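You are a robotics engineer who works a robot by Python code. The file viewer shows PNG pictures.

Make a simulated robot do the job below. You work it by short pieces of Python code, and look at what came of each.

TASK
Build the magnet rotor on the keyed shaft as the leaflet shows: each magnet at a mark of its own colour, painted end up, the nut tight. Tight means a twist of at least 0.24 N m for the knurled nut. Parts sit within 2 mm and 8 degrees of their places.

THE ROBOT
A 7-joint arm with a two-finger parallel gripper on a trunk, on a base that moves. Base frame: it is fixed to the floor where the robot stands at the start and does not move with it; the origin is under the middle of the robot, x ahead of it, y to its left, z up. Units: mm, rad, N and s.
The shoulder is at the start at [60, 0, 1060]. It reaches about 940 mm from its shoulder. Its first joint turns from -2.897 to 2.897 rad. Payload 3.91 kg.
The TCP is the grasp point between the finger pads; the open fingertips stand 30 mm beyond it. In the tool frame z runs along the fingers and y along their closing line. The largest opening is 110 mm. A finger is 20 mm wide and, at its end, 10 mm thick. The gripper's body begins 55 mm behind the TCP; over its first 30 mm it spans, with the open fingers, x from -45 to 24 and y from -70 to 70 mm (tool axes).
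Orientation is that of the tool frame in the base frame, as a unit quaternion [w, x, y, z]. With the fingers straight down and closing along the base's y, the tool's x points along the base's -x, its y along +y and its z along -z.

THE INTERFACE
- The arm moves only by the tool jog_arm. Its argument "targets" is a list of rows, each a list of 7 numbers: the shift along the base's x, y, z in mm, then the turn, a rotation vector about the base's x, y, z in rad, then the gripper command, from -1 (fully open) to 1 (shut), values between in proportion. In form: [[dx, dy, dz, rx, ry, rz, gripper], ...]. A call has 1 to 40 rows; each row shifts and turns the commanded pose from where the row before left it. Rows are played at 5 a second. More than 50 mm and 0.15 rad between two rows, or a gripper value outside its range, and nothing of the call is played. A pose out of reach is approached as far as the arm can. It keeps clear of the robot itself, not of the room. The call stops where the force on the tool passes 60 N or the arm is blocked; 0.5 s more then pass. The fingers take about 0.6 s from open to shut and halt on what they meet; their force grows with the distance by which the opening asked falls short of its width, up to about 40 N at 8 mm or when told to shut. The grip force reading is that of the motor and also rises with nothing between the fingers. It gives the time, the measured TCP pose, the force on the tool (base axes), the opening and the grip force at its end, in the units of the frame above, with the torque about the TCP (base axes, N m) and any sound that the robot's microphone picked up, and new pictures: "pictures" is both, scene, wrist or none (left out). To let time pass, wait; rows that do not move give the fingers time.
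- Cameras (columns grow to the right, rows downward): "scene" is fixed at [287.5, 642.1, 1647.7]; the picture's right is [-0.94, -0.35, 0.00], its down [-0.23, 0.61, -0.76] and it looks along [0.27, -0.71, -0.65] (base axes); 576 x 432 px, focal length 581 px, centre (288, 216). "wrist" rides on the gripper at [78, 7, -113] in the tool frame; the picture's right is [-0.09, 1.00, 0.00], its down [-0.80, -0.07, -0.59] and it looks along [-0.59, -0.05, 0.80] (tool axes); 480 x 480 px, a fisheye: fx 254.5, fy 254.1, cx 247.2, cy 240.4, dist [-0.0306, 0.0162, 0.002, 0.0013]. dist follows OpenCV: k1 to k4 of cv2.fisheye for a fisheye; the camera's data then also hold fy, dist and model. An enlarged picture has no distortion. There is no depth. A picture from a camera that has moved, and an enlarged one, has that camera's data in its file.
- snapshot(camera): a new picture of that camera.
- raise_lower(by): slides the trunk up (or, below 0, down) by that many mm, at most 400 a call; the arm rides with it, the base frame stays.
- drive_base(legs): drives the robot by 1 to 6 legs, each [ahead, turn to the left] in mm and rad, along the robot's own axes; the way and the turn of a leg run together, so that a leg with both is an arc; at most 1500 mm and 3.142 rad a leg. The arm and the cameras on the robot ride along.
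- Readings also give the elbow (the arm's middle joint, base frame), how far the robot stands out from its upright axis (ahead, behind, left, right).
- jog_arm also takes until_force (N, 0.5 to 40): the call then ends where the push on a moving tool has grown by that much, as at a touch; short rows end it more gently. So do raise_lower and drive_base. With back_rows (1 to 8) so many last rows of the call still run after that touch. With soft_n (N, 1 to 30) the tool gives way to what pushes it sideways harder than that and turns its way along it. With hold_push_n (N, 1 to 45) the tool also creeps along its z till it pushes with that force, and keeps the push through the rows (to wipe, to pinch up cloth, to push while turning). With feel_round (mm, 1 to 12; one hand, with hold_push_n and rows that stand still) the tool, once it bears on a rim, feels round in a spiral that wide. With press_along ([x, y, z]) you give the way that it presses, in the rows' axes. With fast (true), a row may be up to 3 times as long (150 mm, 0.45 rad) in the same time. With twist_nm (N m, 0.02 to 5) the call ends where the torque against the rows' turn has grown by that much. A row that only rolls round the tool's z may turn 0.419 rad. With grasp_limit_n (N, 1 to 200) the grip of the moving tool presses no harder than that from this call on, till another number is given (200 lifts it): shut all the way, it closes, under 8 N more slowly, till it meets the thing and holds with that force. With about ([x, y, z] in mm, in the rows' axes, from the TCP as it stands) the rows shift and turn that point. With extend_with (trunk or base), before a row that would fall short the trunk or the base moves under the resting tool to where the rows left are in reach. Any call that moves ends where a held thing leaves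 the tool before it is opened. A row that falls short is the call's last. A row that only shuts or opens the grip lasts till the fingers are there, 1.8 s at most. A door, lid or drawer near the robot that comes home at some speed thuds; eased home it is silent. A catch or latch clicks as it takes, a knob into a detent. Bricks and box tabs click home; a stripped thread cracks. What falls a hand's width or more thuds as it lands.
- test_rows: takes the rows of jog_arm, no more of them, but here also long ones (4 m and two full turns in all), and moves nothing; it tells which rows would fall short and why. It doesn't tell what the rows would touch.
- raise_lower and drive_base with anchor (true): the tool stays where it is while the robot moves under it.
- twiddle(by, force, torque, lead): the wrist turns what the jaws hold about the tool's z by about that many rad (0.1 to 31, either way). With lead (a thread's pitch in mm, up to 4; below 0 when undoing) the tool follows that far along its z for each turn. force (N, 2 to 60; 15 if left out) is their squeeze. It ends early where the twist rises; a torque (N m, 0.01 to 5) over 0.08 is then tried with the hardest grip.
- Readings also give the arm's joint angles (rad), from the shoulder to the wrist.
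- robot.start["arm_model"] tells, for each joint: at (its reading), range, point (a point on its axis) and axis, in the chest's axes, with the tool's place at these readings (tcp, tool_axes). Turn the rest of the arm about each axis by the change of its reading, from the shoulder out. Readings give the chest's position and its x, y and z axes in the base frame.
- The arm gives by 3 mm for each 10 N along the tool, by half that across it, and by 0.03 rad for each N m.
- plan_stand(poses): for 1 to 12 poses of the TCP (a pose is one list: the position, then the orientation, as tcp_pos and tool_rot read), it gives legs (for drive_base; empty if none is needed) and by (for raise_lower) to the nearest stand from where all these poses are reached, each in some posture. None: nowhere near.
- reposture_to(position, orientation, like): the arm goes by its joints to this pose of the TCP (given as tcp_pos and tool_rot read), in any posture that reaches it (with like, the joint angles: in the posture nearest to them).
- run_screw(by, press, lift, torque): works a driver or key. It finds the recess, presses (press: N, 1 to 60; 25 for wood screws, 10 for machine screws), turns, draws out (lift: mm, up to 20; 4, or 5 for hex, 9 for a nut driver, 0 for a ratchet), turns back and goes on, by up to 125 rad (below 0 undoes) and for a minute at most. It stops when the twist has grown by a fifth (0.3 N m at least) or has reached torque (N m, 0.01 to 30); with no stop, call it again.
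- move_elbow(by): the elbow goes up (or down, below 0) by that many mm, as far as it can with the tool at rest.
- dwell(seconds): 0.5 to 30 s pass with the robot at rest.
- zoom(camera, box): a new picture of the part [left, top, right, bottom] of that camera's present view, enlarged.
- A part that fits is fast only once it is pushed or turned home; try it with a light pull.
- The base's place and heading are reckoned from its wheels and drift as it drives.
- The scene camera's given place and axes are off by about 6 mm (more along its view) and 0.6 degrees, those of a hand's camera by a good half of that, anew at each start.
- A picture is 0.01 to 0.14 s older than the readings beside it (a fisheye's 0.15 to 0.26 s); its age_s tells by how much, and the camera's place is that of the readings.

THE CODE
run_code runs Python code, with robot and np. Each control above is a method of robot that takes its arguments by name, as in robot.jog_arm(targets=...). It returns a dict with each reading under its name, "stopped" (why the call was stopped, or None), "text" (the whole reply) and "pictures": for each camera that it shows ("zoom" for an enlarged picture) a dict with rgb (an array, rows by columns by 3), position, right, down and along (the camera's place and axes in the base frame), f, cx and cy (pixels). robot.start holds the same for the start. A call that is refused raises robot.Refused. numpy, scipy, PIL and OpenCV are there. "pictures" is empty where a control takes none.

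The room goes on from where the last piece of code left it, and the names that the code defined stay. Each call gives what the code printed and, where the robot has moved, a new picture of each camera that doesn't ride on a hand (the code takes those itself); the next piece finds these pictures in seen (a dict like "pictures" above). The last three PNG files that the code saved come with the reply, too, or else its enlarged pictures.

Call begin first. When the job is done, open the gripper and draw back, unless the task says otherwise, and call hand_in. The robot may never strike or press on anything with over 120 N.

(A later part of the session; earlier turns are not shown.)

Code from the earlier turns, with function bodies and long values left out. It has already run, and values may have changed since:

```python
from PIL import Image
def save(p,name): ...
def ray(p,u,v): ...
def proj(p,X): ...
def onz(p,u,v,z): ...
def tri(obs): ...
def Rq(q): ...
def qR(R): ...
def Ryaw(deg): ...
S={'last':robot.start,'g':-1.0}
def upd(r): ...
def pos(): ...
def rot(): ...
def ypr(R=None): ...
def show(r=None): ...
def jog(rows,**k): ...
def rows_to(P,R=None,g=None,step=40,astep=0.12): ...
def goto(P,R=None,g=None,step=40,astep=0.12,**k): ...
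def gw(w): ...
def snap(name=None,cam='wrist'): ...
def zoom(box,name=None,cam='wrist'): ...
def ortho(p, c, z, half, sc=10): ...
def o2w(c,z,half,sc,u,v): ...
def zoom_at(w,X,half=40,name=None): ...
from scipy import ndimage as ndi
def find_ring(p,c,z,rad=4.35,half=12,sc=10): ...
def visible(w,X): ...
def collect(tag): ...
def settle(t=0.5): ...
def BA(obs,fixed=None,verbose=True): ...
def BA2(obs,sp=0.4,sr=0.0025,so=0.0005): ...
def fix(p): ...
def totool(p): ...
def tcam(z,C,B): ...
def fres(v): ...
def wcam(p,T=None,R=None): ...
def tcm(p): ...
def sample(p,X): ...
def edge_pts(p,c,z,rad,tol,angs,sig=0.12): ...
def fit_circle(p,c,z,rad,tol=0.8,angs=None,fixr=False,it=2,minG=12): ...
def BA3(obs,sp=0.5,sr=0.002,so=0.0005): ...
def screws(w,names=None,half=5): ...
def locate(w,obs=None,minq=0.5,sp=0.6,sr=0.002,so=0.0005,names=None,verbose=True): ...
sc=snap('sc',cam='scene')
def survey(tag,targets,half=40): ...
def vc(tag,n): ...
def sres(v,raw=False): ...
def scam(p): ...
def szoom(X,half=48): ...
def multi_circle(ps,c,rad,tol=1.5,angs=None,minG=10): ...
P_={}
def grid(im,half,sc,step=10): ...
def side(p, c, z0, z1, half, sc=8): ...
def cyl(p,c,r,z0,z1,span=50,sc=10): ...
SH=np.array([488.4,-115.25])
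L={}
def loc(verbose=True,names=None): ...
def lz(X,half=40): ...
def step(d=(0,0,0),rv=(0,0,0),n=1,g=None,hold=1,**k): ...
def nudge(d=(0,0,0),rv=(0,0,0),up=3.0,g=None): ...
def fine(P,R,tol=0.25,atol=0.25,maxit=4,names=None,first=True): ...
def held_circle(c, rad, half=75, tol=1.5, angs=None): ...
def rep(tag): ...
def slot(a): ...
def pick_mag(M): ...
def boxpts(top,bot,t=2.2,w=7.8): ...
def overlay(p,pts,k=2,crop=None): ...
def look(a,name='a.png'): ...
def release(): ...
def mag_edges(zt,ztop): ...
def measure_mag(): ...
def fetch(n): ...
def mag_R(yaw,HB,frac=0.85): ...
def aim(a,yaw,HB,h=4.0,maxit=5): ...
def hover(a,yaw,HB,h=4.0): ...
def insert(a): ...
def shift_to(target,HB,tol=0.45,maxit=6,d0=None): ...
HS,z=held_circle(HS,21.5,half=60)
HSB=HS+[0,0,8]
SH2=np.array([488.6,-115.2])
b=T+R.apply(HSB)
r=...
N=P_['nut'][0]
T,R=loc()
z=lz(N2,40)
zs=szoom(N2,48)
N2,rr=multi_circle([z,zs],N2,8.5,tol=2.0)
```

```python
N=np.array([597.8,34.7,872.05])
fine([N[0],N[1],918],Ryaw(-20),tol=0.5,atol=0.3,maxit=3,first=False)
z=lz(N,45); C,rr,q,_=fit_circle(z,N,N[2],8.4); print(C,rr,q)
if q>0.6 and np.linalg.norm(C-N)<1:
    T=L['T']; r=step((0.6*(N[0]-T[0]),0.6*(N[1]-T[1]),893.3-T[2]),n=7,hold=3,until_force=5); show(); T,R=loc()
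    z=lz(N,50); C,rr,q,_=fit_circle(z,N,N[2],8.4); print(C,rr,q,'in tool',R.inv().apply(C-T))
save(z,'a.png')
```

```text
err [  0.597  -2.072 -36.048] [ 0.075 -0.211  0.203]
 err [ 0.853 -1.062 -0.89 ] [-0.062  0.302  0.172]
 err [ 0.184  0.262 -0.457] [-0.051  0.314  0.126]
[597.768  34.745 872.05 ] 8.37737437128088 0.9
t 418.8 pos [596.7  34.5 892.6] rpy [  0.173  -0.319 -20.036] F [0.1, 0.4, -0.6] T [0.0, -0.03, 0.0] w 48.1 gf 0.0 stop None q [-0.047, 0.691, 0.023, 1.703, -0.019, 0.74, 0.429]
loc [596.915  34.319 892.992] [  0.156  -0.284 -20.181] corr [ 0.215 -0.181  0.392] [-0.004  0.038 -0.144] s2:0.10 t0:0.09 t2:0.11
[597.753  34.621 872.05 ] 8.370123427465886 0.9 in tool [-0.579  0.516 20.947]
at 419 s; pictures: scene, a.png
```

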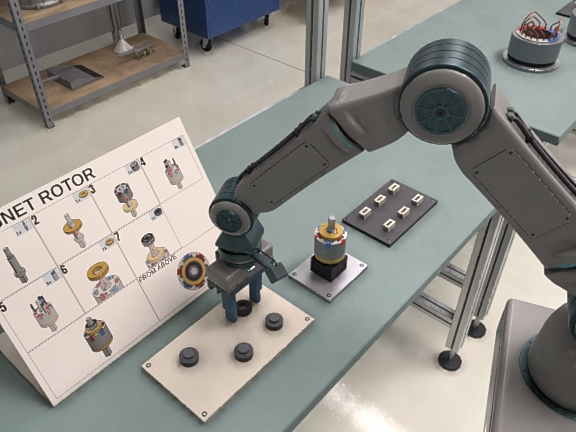

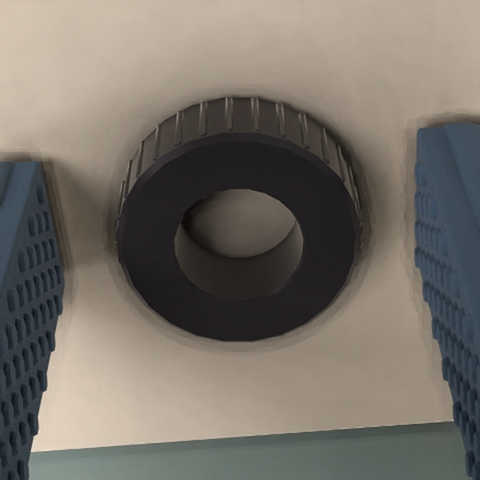

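```python
nudge((0.55,0.1,0)); T,R=loc()
jog([[0]*6+[gw(37)]]*2); jog([[0]*6+[1]],grasp_limit_n=25); settle(0.7); show(); T,R=loc()
z=lz(N,50); C,rr,q,_=fit_circle(z,N,N[2],8.4,tol=1.2); HN=R.inv().apply(C-T); print(C,rr,q,'in tool',HN)
r=step((0,0,16),n=5,hold=2,until_force=10); show()
goto([N[0],N[1],1050],None,step=25); goto([SH[0],SH[1],1050],Ryaw(-20),step=25,astep=0.1); settle(0.7); show()
HN,z=held_circle(HN,8.4,half=50,tol=1)
print(fit_circle(z,HN,HN[2],15.8,minG=5)[:3])
T,R=loc(); print(T+R.apply(HN))
zs=szoom([SH[0],SH[1],995],48); Image.fromarray(np.hstack([z['rgb'],np.pad(zs['rgb'],((0,48),(0,0),(0,0)))])).save('a.png')
```

```text
loc [598.106  34.965 892.507] [  0.153  -0.227 -20.184] corr [-1.394 -0.435 -0.393] [ 0.013  0.093 -0.147] s2:0.07 t0:0.16 t2:0.09
t 422.2 pos [599.7  35.4 892.8] rpy [  0.02   -0.113 -19.81 ] F [-0.5, 0.1, 0.3] T [0.02, 0.02, -0.02] w 31.0 gf 22.2 stop None q [-0.049, 0.698, 0.023, 1.693, -0.023, 0.75, 0.428]
loc [598.352  35.008 892.307] [ -0.081   0.024 -19.887] corr [-1.348 -0.392 -0.493] [-0.048  0.163 -0.077] s2:0.02 t0:0.18 t2:0.10 t3:0.07
[598.01   34.984 872.05 ] 8.394690528315085 0.7111111111111111 in tool [ 0.306 -0.111 20.257]
t 423.8 pos [599.4  33.  909.1] rpy [  0.02   -0.113 -19.81 ] F [-1.3, 0.5, -0.3] T [-0.03, 0.01, -0.01] w 31.0 gf 21.7 stop None q [-0.047, 0.672, 0.023, 1.686, -0.021, 0.782, 0.426]
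t 428.2 pos [ 485.1 -114.4 1047.4] rpy [  0.02   -0.113 -19.81 ] F [-0.3, 1.4, 0.0] T [0.01, -0.01, -0.02] w 31.0 gf 21.9 stop None q [0.211, 0.25, -0.059, 1.923, 0.017, 0.969, 0.068]
held [ 0.316 -0.09  20.257] 8.369189450943187 0.8
(array([ 0.714, -0.1  , 20.257]), np.float64(15.841966266795977), 0.7777777777777778)
loc [ 485.55  -114.409 1047.668] [ -0.029  -0.083 -19.88 ] corr [ 0.45  -0.009  0.268] [-0.036  0.045 -0.07 ] m0:0.05 m1:0.12 m2:0.12 m3:0.14 s0:0.02 s1:0.04 s2:0.11 s3:0.04 t0:0.14 t2:0.21 t3:0.02
[ 485.247 -114.407 1027.411]
at 428 s; pictures: scene, a.png
```

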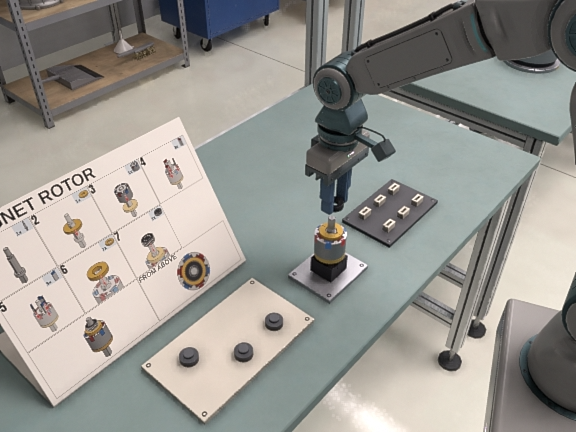

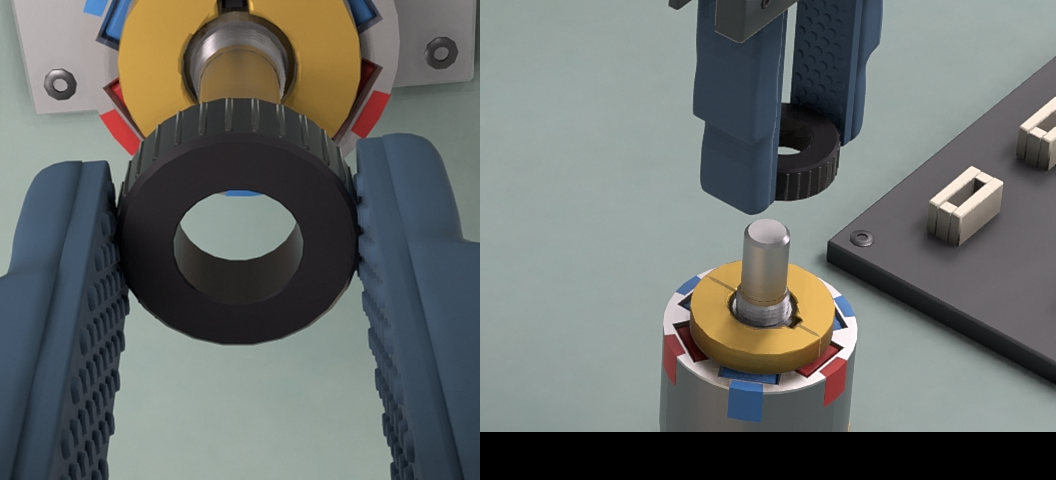

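```python
HNB=np.array([0.35,-0.1,32.26]); SH2=np.array([488.5,-115.15])
b=T+R.apply(HNB); step((SH2[0]-b[0],SH2[1]-b[1],995.5-b[2]),n=4,hold=3)
d=shift_to([SH2[0],SH2[1],995],HNB,tol=0.6)
r=step((0,0,-23),n=9,hold=3,until_force=4); show()
d=shift_to([SH2[0],SH2[1],972],HNB,tol=0.4)
r=step((0,0,-8),n=8,hold=2,until_force=3); show(); settle(); show()
T,R=loc(); print('bottom',T+R.apply(HNB))
z=lz([SH[0],SH[1],975],55); zs=szoom([SH[0],SH[1],965],48); Image.fromarray(np.hstack([z['rgb'],np.pad(zs['rgb'],((0,48),(0,0),(0,0)))])).save('a.png')
```

```text
err [-1.343  1.251 -1.23 ] [  0.003  -0.111 -19.881]
 err [-0.326  0.56  -0.262] [  0.003  -0.06  -19.873]
 err [-0.546  0.525 -0.865] [  0.007  -0.032 -19.871]
 err [ 0.265 -0.521 -0.833] [ -0.043  -0.062 -19.893]
t 436.1 pos [ 489.4 -113.9 1004.3] rpy [  0.02   -0.113 -19.81 ] F [0.7, -0.3, -0.4] T [0.0, 0.0, 0.03] w 31.0 gf 22.2 stop None q [0.211, 0.319, -0.059, 1.967, 0.024, 0.855, 0.065]
 err [-0.685 -0.491  0.272] [ -0.079  -0.072 -19.881]
 err [-0.252  0.638 -0.291] [ -0.018  -0.077 -19.868]
 err [-0.105 -0.613 -0.219] [ -0.076  -0.106 -19.868]
 err [ 0.648 -0.177 -0.29 ] [ -0.045  -0.097 -19.864]
 err [-0.571 -0.58  -0.187] [ -0.031  -0.069 -19.864]
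 err [ 0.418 -0.222 -0.72 ] [ -0.008  -0.081 -19.867]
STOPPED: stopped in row 7: the force on the tool changed by as much as was asked; the commanded pose now lies on the row's line, as far along as the tool got
t 444.5 pos [ 489.4 -114.9  999.6] rpy [  0.02   -0.113 -19.81 ] F [-0.4, -0.2, 0.3] T [0.02, 0.0, 0.01] w 31.0 gf 22.1 stop stopped in row 7: the force on the tool changed by as much as was asked; the commanded pose now lies on the row's line, as far along as the tool got q [0.213, 0.325, -0.059, 1.974, 0.026, 0.843, 0.061]
t 445.0 pos [ 489.4 -114.9  999.6] rpy [  0.02   -0.113 -19.81 ] F [-0.1, -0.4, 0.5] T [-0.02, -0.01, 0.04] w 31.0 gf 21.6 stop None q [0.211, 0.325, -0.059, 1.974, 0.026, 0.843, 0.061]
loc [ 488.874 -115.096  999.428] [ -0.063  -0.032 -19.885] corr [-0.526 -0.196 -0.172] [-0.05   0.104 -0.075] m1:0.07 m2:0.27 m3:0.28 s0:0.03 s1:0.04 s2:0.13 s3:0.11 t0:0.08 t3:0.06
bottom [ 488.516 -115.11   967.168]
at 445 s; pictures: scene, a.png
```

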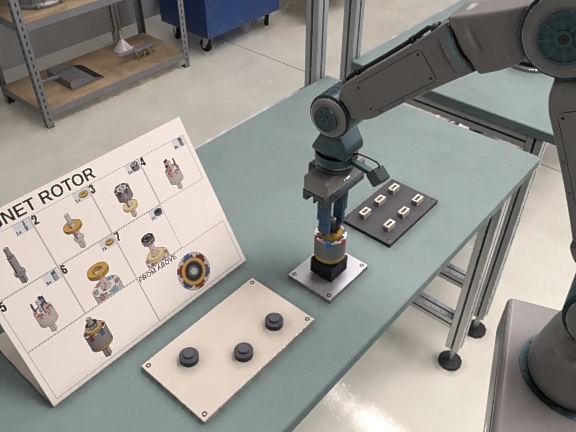

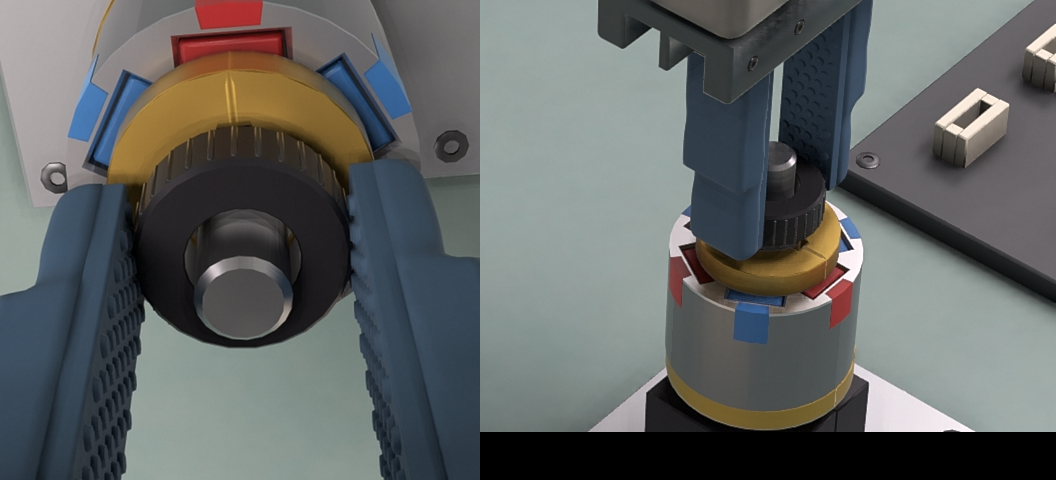

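```python
r=jog([[0,0,0,0,0,-0.14,1]]*15+[[0]*6+[1]]*2,hold_push_n=3,twist_nm=0.15); print(r['text']); settle(); show()
T,R=loc(); print('bottom',T+R.apply(HNB))
z=lz([SH[0],SH[1],975],55); zs=szoom([SH[0],SH[1],965],48); Image.fromarray(np.hstack([z['rgb'],np.pad(zs['rgb'],((0,48),(0,0),(0,0)))])).save('a.png')
```

```text
time: 448.6
tcp_pos: [489.1, -115.0, 999.1]
tool_rot: [0.001, 0.941, 0.339, -0.001]
force: [0.1, -0.8, 2.5]
mean force: [-0.04, -0.7, 3.01]
wrist_torque: [0.0, 0.03, 0.03]
gripper_width: 31.0
grip_force: 22.5
joint angles: [-0.14, 0.36, -0.482, 1.974, 0.215, 0.859, 1.993]
elbow: [226.6, 3.5, 1406.0]
joints allow a turn about the tool's z of: [1.745, -6.109]
trunk travel left (down, up): [-506.0, 104.0]
robot x, y, heading: [2.2, 0.3, -0.002]
stands out: [579.0, 250.0, 258.0, 258.0]
chest position: [-0.3, 0.9, 1060.2]
chest axes: [[1.0, -0.0001, 0.0001], [0.0001, 1.0, 0.0], [-0.0001, 0.0, 1.0]]
t 449.1 pos [ 489.1 -115.   999.1] rpy [   0.069   -0.147 -140.376] F [-0.3, 0.1, 2.0] T [-0.05, 0.02, 0.05] w 31.0 gf 22.0 stop None q [-0.14, 0.36, -0.482, 1.974, 0.215, 0.859, 1.993]
loc [ 488.765 -115.299  999.078] [  -0.021   -0.114 -140.355] corr [-0.335 -0.299 -0.022] [0.09  0.032 0.022] m2:0.53 s1:0.03 s2:0.09 s3:0.04 t0:0.08
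bottom [ 488.914 -115.03   966.817]
at 449 s; pictures: scene, a.png
```

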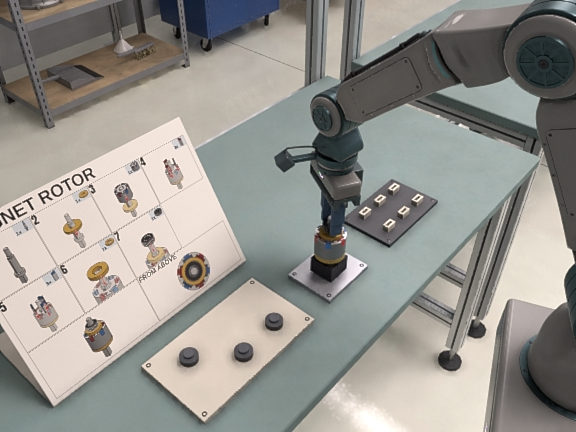

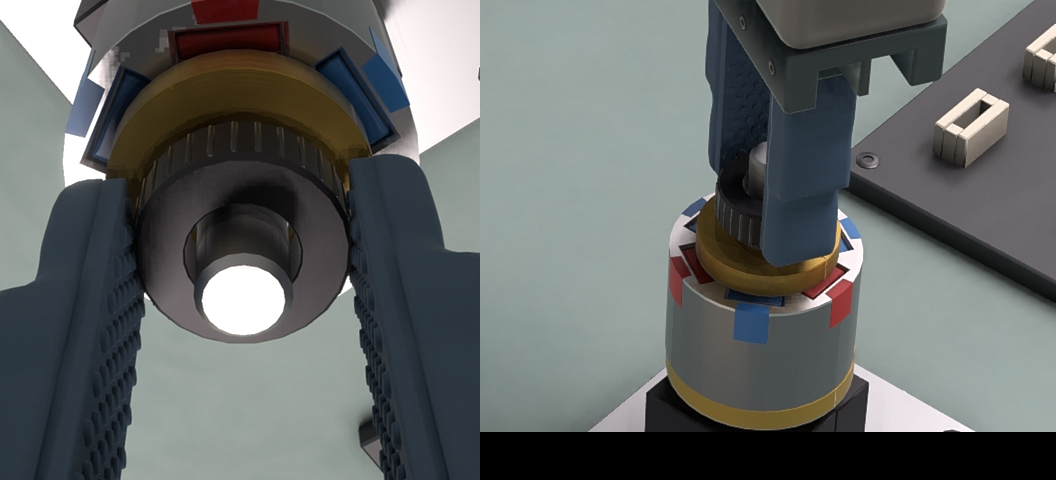

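```python
def nut_z():
    # height of the nut's top from the wrist picture, given that it is on the shaft's axis
    z=lz([SH2[0],SH2[1],976],50); best=None
    C,rr,q,_=fit_circle(z,[SH2[0],SH2[1]],L['nz'],15.8,tol=1.5,angs=ypr(L['R'])[2]+np.arange(-70,71,3),fixr=True,minG=5)
    o=z['position']; dd=C-o; t=((SH2-o[:2])@dd[:2])/(dd[:2]@dd[:2]); X=o+dd*t
    print('nut top z',X,'q',round(q,2)); L['nz']=X[2]; return z
L['nz']=978.9; nut_z()
jog([[0]*6+[gw(40)]]*4); show()
jog([[0,0,0,0,0,0.28,gw(40)]]*15+[[0]*6+[gw(40)]]*2); show()
T,R=loc(); nut_z()
d=np.r_[SH2,L['nz']+20.3]-T; print(d)
if np.linalg.norm(d[:2])>0.6 or abs(d[2])>1: nudge(d*0.7)
jog([[0]*6+[1]],grasp_limit_n=25); settle(); show()
r=jog([[0,0,0,0,0,-0.14,1]]*30+[[0]*6+[1]]*2,hold_push_n=3,twist_nm=0.15); print(r['text']); settle(); show()
T,R=loc(); z=nut_z()
zs=szoom([SH[0],SH[1],965],48); Image.fromarray(np.hstack([z['rgb'],np.pad(zs['rgb'],((0,48),(0,0),(0,0)))])).save('a.png')
```

```text
nut top z [ 488.548 -115.218  977.071] q 1.0
t 450.3 pos [ 488.6 -115.3  998.6] rpy [   0.069   -0.147 -140.376] F [0.1, 0.4, -0.1] T [-0.03, 0.01, 0.0] w 40.0 gf 0.1 stop None q [-0.14, 0.36, -0.482, 1.976, 0.215, 0.855, 1.993]
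t 453.8 pos [ 489.1 -116.   998.6] rpy [  0.484  -0.044 100.301] F [0.9, -0.5, 0.6] T [0.02, -0.04, 0.01] w 40.0 gf 0.0 stop None q [0.538, 0.346, 0.332, 1.967, -0.147, 0.859, -1.88]
loc [ 489.357 -115.424  998.86 ] [  0.415  -0.048 100.244] corr [0.257 0.576 0.26 ] [ 0.017 -0.067 -0.057] m1:0.07 s0:0.04 s2:0.07 s3:0.03 t0:0.11 t3:0.09
nut top z [ 488.732 -115.121  977.687] q 0.79
[-0.857  0.274 -0.873]
t 456.4 pos [ 487.4 -115.1  998.7] rpy [ -0.028  -0.323 100.066] F [-0.8, 0.2, 1.2] T [-0.02, 0.07, 0.0] w 31.3 gf 22.8 stop None q [0.541, 0.342, 0.332, 1.974, -0.141, 0.85, -1.881]
time: 463.0
tcp_pos: [489.7, -114.7, 997.2]
tool_rot: [0.001, 0.942, 0.337, -0.001]
force: [0.8, -0.4, 3.2]
mean force: [0.29, -0.1, 2.38]
wrist_torque: [-0.01, 0.01, 0.02]
gripper_width: 31.3
grip_force: 22.2
joint angles: [-0.161, 0.365, -0.506, 1.976, 0.229, 0.857, 1.986]
elbow: [227.2, 8.6, 1402.6]
joints allow a turn about the tool's z of: [1.745, -6.109]
trunk travel left (down, up): [-506.0, 104.0]
robot x, y, heading: [2.2, 0.3, -0.002]
stands out: [579.0, 250.0, 258.0, 258.0]
chest position: [-0.3, 0.9, 1060.2]
chest axes: [[1.0, 0.0, 0.0001], [0.0, 1.0, -0.0001], [-0.0001, 0.0001, 1.0]]
t 463.5 pos [ 489.7 -114.7  997.2] rpy [   0.069   -0.146 -140.631] F [-0.2, -0.6, 2.9] T [-0.02, 0.01, 0.02] w 31.3 gf 22.4 stop None q [-0.161, 0.365, -0.506, 1.976, 0.229, 0.857, 1.986]
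loc [ 489.015 -115.169  997.571] [  -0.043   -0.129 -140.684] corr [-0.685 -0.469  0.371] [ 0.097  0.058 -0.053] m2:0.38 s1:0.01 s2:0.14 s3:0.08 t0:0.11
nut top z [ 488.614 -115.313  976.156] q 1.0
at 464 s; pictures: scene, a.png
```

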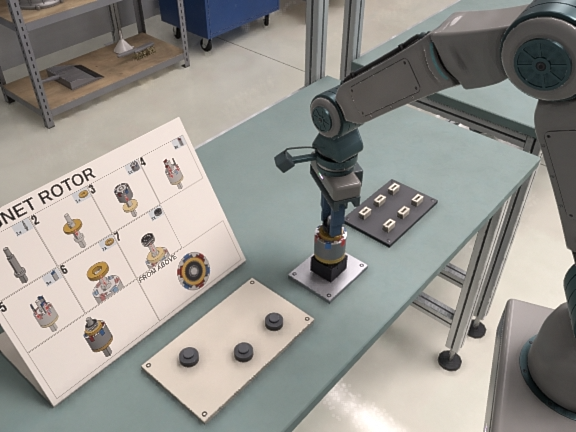

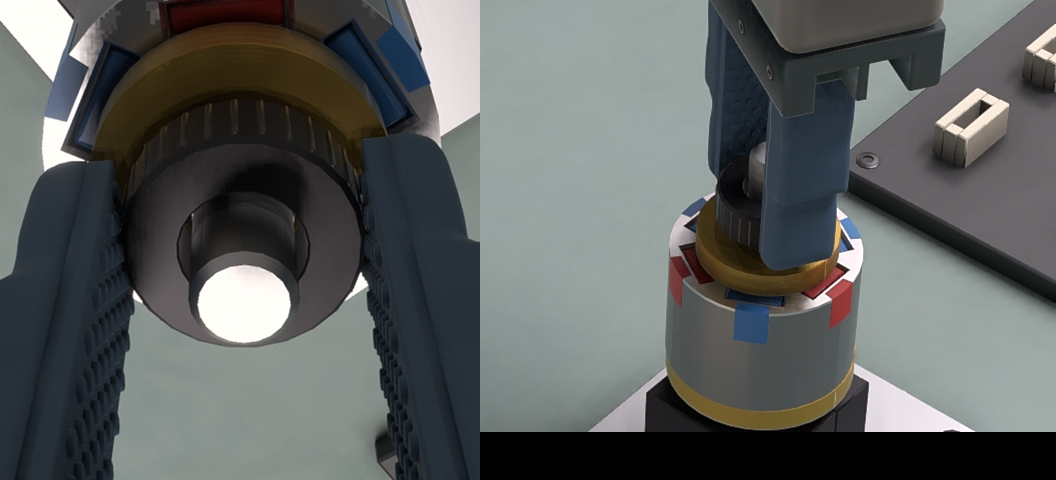

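```python
NB={'z':965.8}
def stroke(n=30,lim=0.15):
    jog([[0]*6+[gw(40)]]*4)
    back=np.radians(100-ypr()[2]); k=int(np.ceil(abs(back)/0.28))
    jog([[0,0,0.6/k,0,0,back/k,gw(40)]]*k+[[0]*6+[gw(40)]]*3)
    T,R=loc(verbose=False); d=np.r_[SH2,NB['z']+33.0]-T
    if np.linalg.norm(d[:2])>0.6 or abs(d[2])>0.7: nudge(d*np.array([0.65,0.65,0.9]))
    jog([[0]*6+[1]],grasp_limit_n=25); settle(); show(); y0=ypr()[2]
    r=jog([[0,0,0,0,0,-0.14,1]]*n+[[0]*6+[1]]*2,hold_push_n=2,twist_nm=lim); show()
    extra=[l for l in r['text'].split('\n') if 'sound' in l or 'hear' in l or 'click' in l or 'crack' in l]
    turned=np.radians(y0-ypr()[2]); NB['z']-=1.5*turned/2/np.pi; print('turned',turned,'est bottom',NB['z'],extra)
    return r
for i in range(3):
    r=stroke()
    if r['stopped']: break
settle(); T,R=loc(); z=nut_z()
zs=szoom([SH[0],SH[1],965],48); Image.fromarray(np.hstack([z['rgb'],np.pad(zs['rgb'],((0,48),(0,0),(0,0)))])).save('a.png')
```

```text
t 471.0 pos [ 488.6 -114.4  997.6] rpy [ 0.309 -0.189 99.816] F [0.3, -0.1, 0.3] T [0.01, -0.01, -0.01] w 31.0 gf 23.2 stop None q [0.525, 0.342, 0.316, 1.969, -0.14, 0.857, -1.876]
t 477.6 pos [ 488.3 -115.7  998.6] rpy [  -0.031    0.254 -140.847] F [-0.1, 1.8, 3.2] T [0.0, 0.02, 0.04] w 31.0 gf 22.3 stop None q [-0.164, 0.365, -0.515, 1.976, 0.241, 0.855, 1.979]
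turned 4.20035730813676 est bottom 964.7972385574867 []
t 485.3 pos [ 488.3 -114.1  998.1] rpy [ 0.411  0.045 99.978] F [-0.1, -0.5, 0.5] T [-0.07, 0.06, 0.01] w 30.7 gf 22.5 stop None q [0.517, 0.342, 0.305, 1.97, -0.138, 0.853, -1.88]
t 492.0 pos [ 488.  -116.2  996.5] rpy [   0.108   -0.038 -140.739] F [0.7, -0.4, 3.5] T [-0.03, -0.01, 0.04] w 30.7 gf 22.5 stop None q [-0.176, 0.368, -0.527, 1.979, 0.241, 0.853, 1.974]
turned 4.201302107779268 est bottom 963.7942515606735 []
t 499.9 pos [ 486.2 -114.8  997.8] rpy [  0.014   0.161 100.14 ] F [2.1, 1.2, 0.1] T [0.02, -0.02, 0.0] w 30.9 gf 23.0 stop None q [0.513, 0.335, 0.3, 1.981, -0.134, 0.843, -1.888]
t 506.5 pos [ 485.7 -114.8  996.9] rpy [   0.293    0.138 -140.484] F [0.9, -0.1, 0.4] T [0.07, 0.02, -0.02] w 30.9 gf 23.6 stop None q [-0.18, 0.365, -0.531, 1.984, 0.243, 0.85, 1.97]
turned 4.1996698462934665 est bottom 962.7916542375862 []
loc [ 486.961 -115.388  996.584] [   0.31     0.245 -140.422] corr [ 1.161 -0.488 -0.316] [ 0.055 -0.093 -0.046] m1:5.74 m2:0.70 s1:0.03 s2:0.15 s3:0.02 t0:0.05
nut top z [ 488.065 -114.547  973.889] q 0.74
at 507 s; pictures: scene, a.png
```

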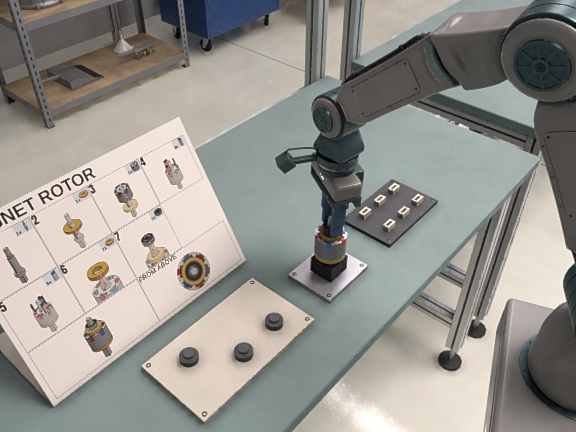

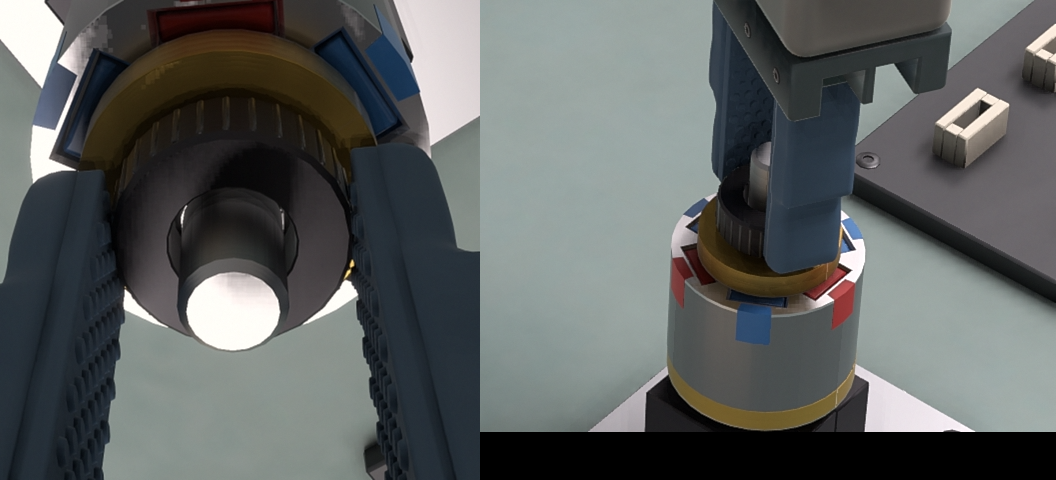

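```python
def stroke(n=30,lim=0.15,yaw0=100,grip=25):
    jog([[0]*6+[gw(40)]]*4)
    back=np.radians(yaw0-ypr()[2]); k=int(np.ceil(abs(back)/0.28))
    tilt=(Ryaw(ypr()[2])*rot().inv()).as_rotvec()
    jog([[0,0,0.6/k,0,0,back/k,gw(40)]]*k+[[0]*6+[gw(40)]]*3)
    for i in range(5):
        T,R=loc(verbose=False); d=np.r_[SH2,NB['z']+33.0]-T; print(' err',d,ypr(R))
        if np.linalg.norm(d[:2])<0.5 and abs(d[2])<0.9: break
        nudge(d*np.array([0.6,0.6,0.7]))
    jog([[0]*6+[1]],grasp_limit_n=grip); settle(); show(); y0=ypr()[2]
    r=jog([[0,0,0,0,0,-0.14,1]]*n+[[0]*6+[1]]*2,hold_push_n=2,twist_nm=lim); show()
    extra=[l for l in r['text'].split('\n') if 'sound' in l or 'hear' in l or 'click' in l or 'crack' in l]
    turned=np.radians(y0-ypr()[2]); NB['z']-=1.5*turned/2/np.pi; print('turned',turned,'est bottom',NB['z'],extra)
    return r
for i in range(2):
    r=stroke()
    if r['stopped']: break
print(r['text'])
settle(); show(); T,R=loc(); z=nut_z()
zs=szoom([SH[0],SH[1],965],48); Image.fromarray(np.hstack([z['rgb'],np.pad(zs['rgb'],((0,48),(0,0),(0,0)))])).save('a.png')
```

```text
err [ 1.373 -0.728  0.011] [  0.195   0.103 100.369]
 err [ 0.839  0.13  -0.433] [  0.217   0.12  100.143]
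 err [-0.487 -0.422 -0.092] [  0.183   0.109 100.149]
 err [ 0.429 -0.01  -0.032] [  0.189   0.078 100.145]
t 517.3 pos [ 488.2 -115.1  994.5] rpy [  0.249   0.059 100.228] F [-0.2, 0.1, 1.1] T [-0.01, 0.01, -0.01] w 31.1 gf 22.7 stop None q [0.51, 0.342, 0.295, 1.977, -0.134, 0.843, -1.888]
t 523.9 pos [ 488.5 -114.8  994.2] rpy [   0.108   -0.038 -140.739] F [1.0, -1.0, 0.4] T [0.01, 0.03, -0.04] w 31.1 gf 23.1 stop None q [-0.19, 0.374, -0.545, 1.981, 0.251, 0.85, 1.965]
turned 4.205652871065025 est bottom 961.7876285725482 []
 err [ 1.164 -0.445  1.229] [  0.148   0.217 100.38 ]
 err [-0.811 -0.054 -0.932] [  0.208   0.23  100.182]
 err [-0.511 -1.033  0.097] [  0.217   0.181 100.164]
 err [ 0.106  0.215 -0.349] [  0.152   0.239 100.17 ]
t 534.2 pos [ 487.8 -115.4  995.2] rpy [  0.176   0.147 100.14 ] F [-0.2, 1.1, 0.1] T [-0.01, 0.0, 0.03] w 30.9 gf 23.3 stop None q [0.504, 0.344, 0.291, 1.977, -0.136, 0.84, -1.887]
t 537.9 pos [ 487.8 -115.3  994.7] rpy [  0.088   0.241 -12.971] F [1.2, 0.7, 0.4] T [-0.01, -0.03, -0.08] w 30.9 gf 22.8 stop stopped in row 15: the torque grew by the amount asked; the commanded pose is now the measured one q [0.185, 0.333, -0.093, 1.977, 0.044, 0.836, -0.077]
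turned 1.974156797900939 est bottom 961.3163333533116 []
time: 537.9
tcp_pos: [487.8, -115.3, 994.7]
tool_rot: [-0.002, 0.113, 0.994, 0.001]
force: [1.2, 0.7, 0.4]
wrist_torque: [-0.01, -0.03, -0.08]
gripper_width: 30.9
grip_force: 22.8
joint angles: [0.185, 0.333, -0.093, 1.977, 0.044, 0.836, -0.077]
elbow: [214.2, -34.2, 1405.1]
joints allow a turn about the tool's z of: [4.014, -4.014]
trunk travel left (down, up): [-506.0, 104.0]
robot x, y, heading: [2.2, 0.3, -0.002]
stands out: [544.0, 250.0, 258.0, 258.0]
chest position: [-0.2, 0.9, 1060.2]
chest axes: [[1.0, 0.0, 0.0], [0.0, 1.0, -0.0001], [0.0, 0.0001, 1.0]]
stopped in row 15: the torque grew by the amount asked; the commanded pose is now the measured one
t 538.4 pos [ 487.8 -115.3  994.7] rpy [  0.088   0.241 -12.971] F [-0.2, 0.2, 0.1] T [-0.03, -0.01, -0.04] w 30.9 gf 23.3 stop None q [0.185, 0.333, -0.093, 1.977, 0.044, 0.834, -0.079]
loc [ 488.434 -115.158  994.556] [  0.085   0.209 -12.923] corr [ 0.634  0.142 -0.144] [-0.01  -0.03   0.048] m1:0.06 m2:0.13 m3:0.37 s0:0.03 s1:0.07 s2:0.23 s3:0.07 t0:0.06 t3:0.03
nut top z [ 488.147 -116.251  972.763] q 0.49
at 538 s; pictures: scene, a.png
```

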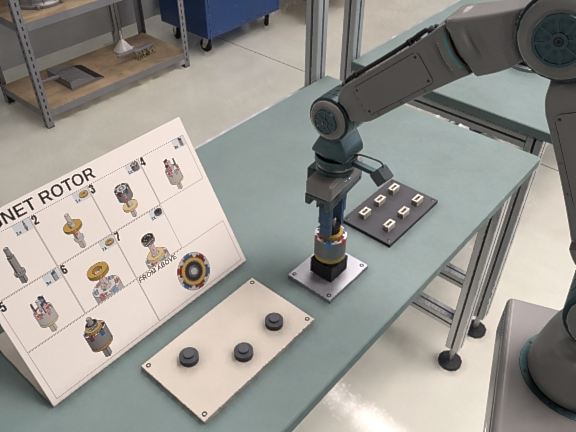

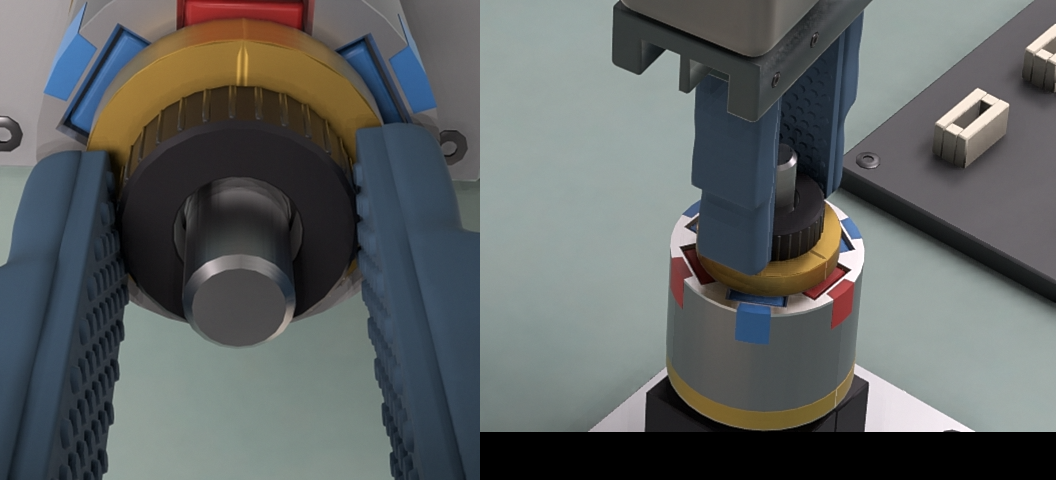

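```python
def tz(n=4):
    v=[]
    for i in range(n): v.append(jog([[0]*6+[S['g']]])['wrist_torque'][2])
    return float(np.mean(v))
jog([[0]*6+[1]]*3,grasp_limit_n=40); show(); print('tz',tz())
for i in range(14):
    r=jog([[0,0,0,0,0,-0.012,1]]+[[0]*6+[1]]*2)
    t=tz(3); print(i,'yaw',round(ypr()[2],2),'tz',round(t,3),r['wrist_torque'],r['force'],r['stopped'],[l for l in r['text'].split('\n') if 'sound' in l or 'hear' in l or 'crack' in l])
    if t>0.30 or r['stopped']: break
```

```text
t 539.0 pos [ 487.8 -115.3  994.7] rpy [  0.088   0.241 -12.971] F [-0.4, 0.9, -0.4] T [0.04, -0.01, 0.01] w 31.0 gf 38.6 stop None q [0.185, 0.333, -0.093, 1.977, 0.044, 0.834, -0.079]
tz 0.015
0 yaw -13.33 tz 0.063 [-0.01, -0.01, 0.02] [-0.6, -0.6, 0.2] None []
1 yaw -14.01 tz 0.04 [-0.02, 0.01, 0.1] [-1.3, -0.3, 0.4] None []
2 yaw -14.48 tz 0.057 [-0.04, 0.01, 0.08] [0.1, 0.8, -0.3] None []
3 yaw -15.29 tz 0.12 [0.03, -0.01, 0.15] [-0.1, -1.2, 0.6] None []
4 yaw -15.87 tz 0.113 [0.0, 0.02, 0.17] [-0.4, -0.5, -0.1] None []
5 yaw -16.68 tz 0.133 [-0.04, 0.0, 0.15] [-0.5, -0.6, -0.2] None []
6 yaw -17.25 tz 0.123 [0.02, 0.02, 0.17] [-0.1, 0.2, 0.9] None []
7 yaw -18.06 tz 0.11 [0.01, 0.05, 0.19] [-0.4, -0.4, 0.8] None []
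8 yaw -18.53 tz 0.16 [0.04, 0.02, 0.16] [0.0, -1.1, -0.2] None []
9 yaw -19.34 tz 0.147 [-0.02, -0.02, 0.16] [0.2, 0.4, 0.1] None []
10 yaw -20.15 tz 0.127 [-0.01, 0.0, 0.17] [0.0, -0.5, 0.3] None []
11 yaw -20.51 tz 0.143 [0.02, 0.01, 0.19] [-0.7, 0.1, -0.3] None []
12 yaw -21.32 tz 0.13 [-0.04, -0.03, 0.19] [0.2, 0.0, 0.2] None []
13 yaw -22.01 tz 0.137 [0.0, 0.02, 0.21] [-0.2, 0.0, 0.2] None []
at 563 s; pictures: scene
```

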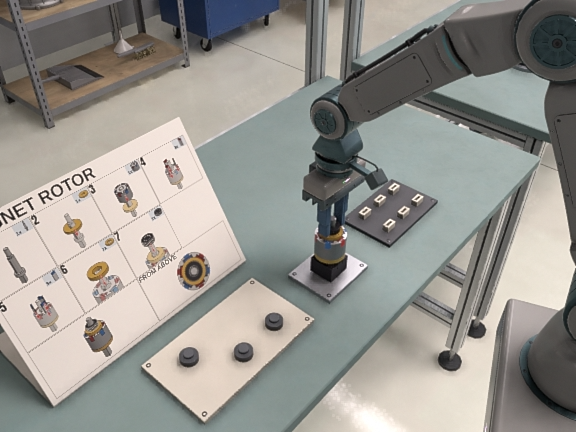

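```python
wt=tcm(snap()); za=zoom_at(wt,[0,0,24],45)
for i in range(14):
    r=jog([[0,0,0,0,0,-0.025,1]]+[[0]*6+[1]]*2,twist_nm=0.35)
    t=tz(3); print(i,'yaw',round(ypr()[2],2),'tz',round(t,3),r['wrist_torque'],r['force'],r['stopped'],[l for l in r['text'].split('\n') if 'sound' in l or 'hear' in l or 'crack' in l])
    if t>0.30 or r['wrist_torque'][2]>0.38 or r['stopped']: break
zb=zoom_at(wt,[0,0,24],45); Image.fromarray(np.hstack([za['rgb'],zb['rgb']])).save('a.png')
```

```text
0 yaw -23.43 tz 0.16 [0.02, -0.03, 0.21] [-0.3, -0.1, -0.4] None []
1 yaw -24.71 tz 0.21 [0.02, 0.02, 0.2] [0.2, -0.3, 0.4] None []
2 yaw -26.35 tz 0.17 [0.01, -0.02, 0.22] [-0.7, 0.0, 0.7] None []
3 yaw -27.77 tz 0.17 [-0.02, -0.02, 0.24] [0.1, -0.5, -0.8] None []
4 yaw -29.18 tz 0.18 [-0.02, 0.0, 0.25] [0.4, 0.0, 0.4] None []
5 yaw -30.63 tz 0.147 [0.0, 0.04, 0.24] [0.5, -0.3, -0.2] None []
6 yaw -32.16 tz 0.15 [-0.03, 0.02, 0.18] [-0.1, -0.7, -0.2] None []
7 yaw -33.35 tz 0.167 [0.01, 0.0, 0.23] [-0.3, 0.2, 0.0] None []
8 yaw -35.06 tz 0.133 [0.0, -0.01, 0.17] [0.0, -0.4, 0.7] None []
9 yaw -36.36 tz 0.117 [0.02, -0.01, 0.14] [-0.5, -0.1, 0.2] None []
10 yaw -37.7 tz 0.083 [-0.01, -0.03, 0.09] [-0.2, -1.6, 0.9] None []
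11 yaw -39.52 tz 0.093 [-0.02, 0.0, 0.13] [-0.4, 0.7, -0.3] None []
12 yaw -40.96 tz 0.0 [-0.05, 0.01, 0.02] [-0.2, -0.4, 0.7] None []
13 yaw -42.35 tz 0.03 [-0.02, 0.0, 0.02] [-0.4, -0.1, 0.9] None []
at 585 s; pictures: scene, a.png
```

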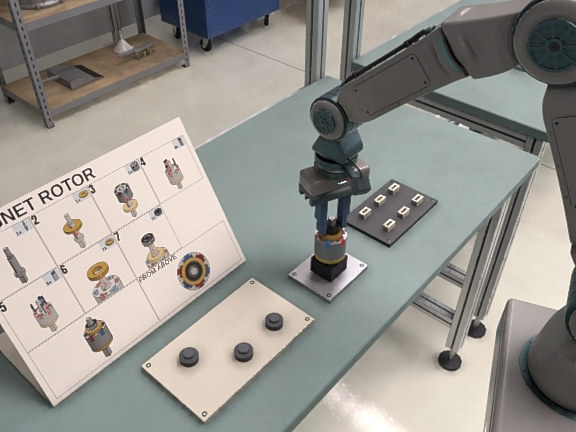

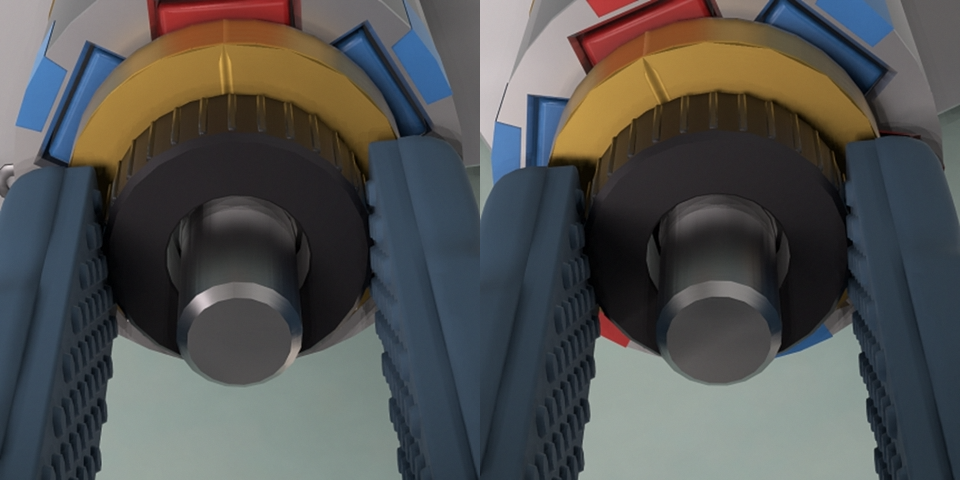

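```python
show(); print(S['last']['text'])
jog([[0]*6+[gw(40)]]*4)
jog([[0,0,0,0,0,0.13,gw(40)]]*4+[[0]*6+[gw(40)]]*3)
for i in range(4):
    T,R=loc(verbose=False); d=np.r_[SH2,993.0]-T; print(' err',d,ypr(R))
    if np.linalg.norm(d[:2])<0.55 and abs(d[2])<0.7: break
    nudge(d*np.array([0.6,0.6,0.7]))
z0=lz([SH2[0],SH2[1],970],45); R0_=L['R']
zs0=szoom([SH[0],SH[1],965],48)
Image.fromarray(np.hstack([z0['rgb'],np.pad(zs0['rgb'],((0,48),(0,0),(0,0)))])).save('a.png')
jog([[0]*6+[1]],grasp_limit_n=200); settle(); show(); print('tz',tz())
wt=tcm(snap()); za=zoom_at(wt,[0,0,24],45); y0=ypr()[2]
r=jog([[0,0,0,0,0,-0.06,1]]*10,twist_nm=0.32); print(r['text']); print('turned deg',y0-ypr()[2])
settle(); zb=zoom_at(wt,[0,0,24],45); Image.fromarray(np.hstack([za['rgb'],zb['rgb']])).save('b.png'); show()
```

```text
t 585.0 pos [ 488.  -115.5  994.7] rpy [  0.      0.    -42.347] F [-0.3, -0.4, 0.2] T [0.0, -0.01, 0.01] w 30.2 gf 36.3 stop None q [0.099, 0.339, -0.194, 1.977, 0.087, 0.836, 0.398]
time: 585.0
tcp_pos: [488.0, -115.5, 994.7]
tool_rot: [0.0, 0.361, 0.932, 0.0]
force: [-0.3, -0.4, 0.2]
mean force: [-0.17, 0.21, 0.88]
wrist_torque: [0.0, -0.01, 0.01]
gripper_width: 30.2
grip_force: 36.3
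joint angles: [0.099, 0.339, -0.194, 1.977, 0.087, 0.836, 0.398]
elbow: [221.5, -22.0, 1410.2]
joints allow a turn about the tool's z of: [3.491, -4.538]
trunk travel left (down, up): [-506.0, 104.0]
robot x, y, heading: [2.2, 0.3, -0.002]
stands out: [545.0, 250.0, 258.0, 258.0]
chest position: [-0.2, 0.8, 1060.2]
chest axes: [[1.0, 0.0, 0.0], [0.0, 1.0, 0.0], [0.0, 0.0, 1.0]]
 err [ 0.202  0.317 -1.852] [ -0.109   0.176 -12.611]
 err [ 0.162  0.575 -0.387] [ -0.071   0.171 -12.756]
 err [-0.427 -0.913  0.425] [ -0.076   0.122 -12.745]
 err [ 0.019  0.148 -0.409] [ -0.009   0.163 -12.731]
t 592.7 pos [ 488.  -116.5  994.1] rpy [ -0.013   0.114 -12.63 ] F [-0.5, -0.5, 0.7] T [0.02, -0.02, 0.01] w 30.2 gf 40.4 stop None q [0.183, 0.335, -0.094, 1.977, 0.042, 0.831, -0.077]
tz -0.025
time: 595.3
tcp_pos: [487.6, -116.5, 994.0]
tool_rot: [-0.001, 0.178, 0.984, 0.0]
force: [0.1, 1.1, 1.0]
wrist_torque: [0.05, 0.01, -0.05]
gripper_width: 29.7
grip_force: 39.7
joint angles: [0.162, 0.335, -0.12, 1.979, 0.054, 0.831, 0.047]
elbow: [217.0, -31.4, 1404.4]
joints allow a turn about the tool's z of: [3.84, -4.014]
trunk travel left (down, up): [-506.0, 104.0]
robot x, y, heading: [2.2, 0.3, -0.002]
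stands out: [544.0, 250.0, 258.0, 258.0]
chest position: [-0.1, 0.9, 1060.2]
chest axes: [[1.0, 0.0001, -0.0001], [-0.0001, 1.0, -0.0001], [0.0001, 0.0001, 1.0]]
stopped in row 3: the torque grew by the amount asked; the commanded pose is now the measured one
turned deg 7.877434741084251
t 595.8 pos [ 487.6 -116.5  994. ] rpy [ -0.02    0.113 -20.507] F [-0.3, 1.0, 0.3] T [0.03, -0.01, -0.06] w 29.7 gf 40.2 stop None q [0.162, 0.335, -0.12, 1.979, 0.054, 0.831, 0.047]
at 596 s; pictures: scene, a.png, b.png
```

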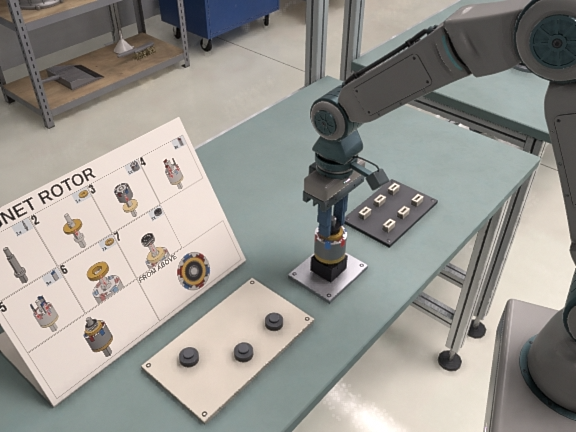

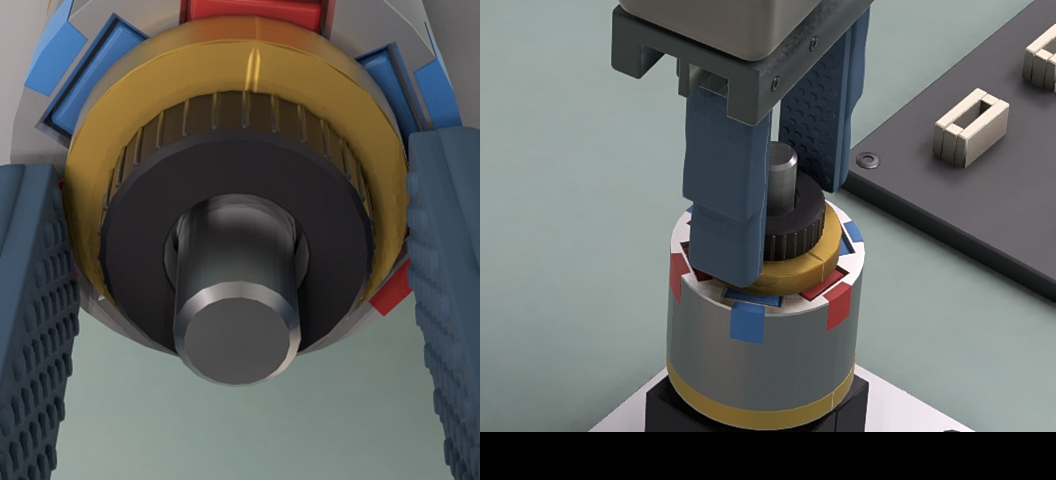

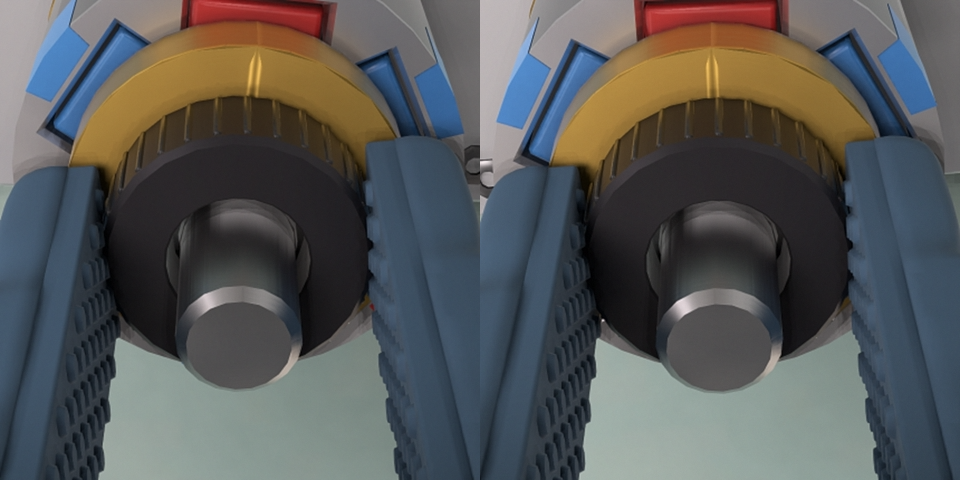

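```python
def phase():
    T,R=loc(verbose=False,names=['s0','s1','t0','m1','t3']); z=lz([SH2[0],SH2[1],968],40)
    C,rr,q,_=fit_circle(z,SH2,973.1,8.4,tol=1.0,minG=3)
    c=C[:2] if q>0.4 else SH2
    a=np.arange(125,195,0.1); ar=np.radians(a)
    zz=np.arange(964,970,0.3)[:,None]
    im=sample(z,np.stack(np.broadcast_arrays(c[0]+16.1*np.cos(ar),c[1]+16.1*np.sin(ar),zz),-1))[0].mean((0,2))
    hp=ndi.gaussian_filter1d(im,4)-ndi.gaussian_filter1d(im,25)
    from scipy.signal import find_peaks
    pk,_=find_peaks(np.abs(hp),distance=80)
    rr_=np.arange(17.2,20,0.2)[:,None]
    g=sample(z,np.stack(np.broadcast_arrays(c[0]+rr_*np.cos(ar),c[1]+rr_*np.sin(ar),961.05+0*rr_),-1))[0].mean((0,2))
    gh=ndi.gaussian_filter1d(np.abs(g-ndi.gaussian_filter1d(g,30)),12)
    print('centre',C,round(q,2),'knurl',a[pk].round(1),'groove',a[150+gh[150:-150].argmax()].round(1)); return z
def regrip(yaw):
    jog([[0]*6+[gw(40)]]*4)
    jog([[0,0,0,0,0,np.radians(yaw-ypr()[2])/3,gw(40)]]*3+[[0]*6+[gw(40)]]*3)
    for i in range(4):
        T,R=loc(verbose=False); d=np.r_[SH2,993.0]-T
        if np.linalg.norm(d[:2])<0.6 and abs(d[2])<0.8: break
        nudge(d*np.array([0.6,0.6,0.7]))
    print(' err',d)
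    jog([[0]*6+[1]],grasp_limit_n=200); settle(); show()
z1=phase()
regrip(-12); t0=tz(); print('tz',t0)
y0=ypr()[2]; r=jog([[0,0,0,0,0,-0.06,1]]*8,twist_nm=0.38-t0); print(r['text']); print('turned deg',y0-ypr()[2])
settle(); z2_=phase(); Image.fromarray(np.hstack([z1['rgb'],z2_['rgb']])).save('a.png')
```

```text
centre [ 487.992 -115.55   973.1  ] 0.69 knurl [129.3 143.  154.9 166.9 179.  191. ] groove 157.3
 err [ 0.454 -0.341  0.004]
t 599.2 pos [ 487.5 -114.8  993. ] rpy [  0.102   0.126 -12.174] F [0.4, -1.1, 0.7] T [0.0, 0.0, 0.0] w 30.7 gf 39.5 stop None q [0.187, 0.335, -0.091, 1.981, 0.042, 0.829, -0.091]
tz -0.009999999999999998
time: 602.8
tcp_pos: [487.3, -114.6, 993.0]
tool_rot: [-0.001, 0.26, 0.966, 0.001]
force: [-0.8, 1.0, 0.6]
wrist_torque: [-0.04, -0.01, -0.07]
gripper_width: 30.1
grip_force: 40.3
joint angles: [0.134, 0.337, -0.152, 1.981, 0.07, 0.831, 0.201]
elbow: [220.0, -28.4, 1408.3]
joints allow a turn about the tool's z of: [3.665, -4.189]
trunk travel left (down, up): [-506.0, 104.0]
robot x, y, heading: [2.2, 0.3, -0.002]
stands out: [544.0, 250.0, 258.0, 258.0]
chest position: [-0.2, 0.9, 1060.2]
chest axes: [[1.0, -0.0002, 0.0], [0.0002, 1.0, -0.0001], [0.0, 0.0001, 1.0]]
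stopped in row 6: the torque grew by the amount asked; the commanded pose is now the measured one
turned deg 17.9544642838924
centre [ 487.916 -115.348  973.1  ] 0.68 knurl [134.1 145.8 157.9 170.1 182.  191.2] groove 156.4
at 603 s; pictures: scene, a.png
```

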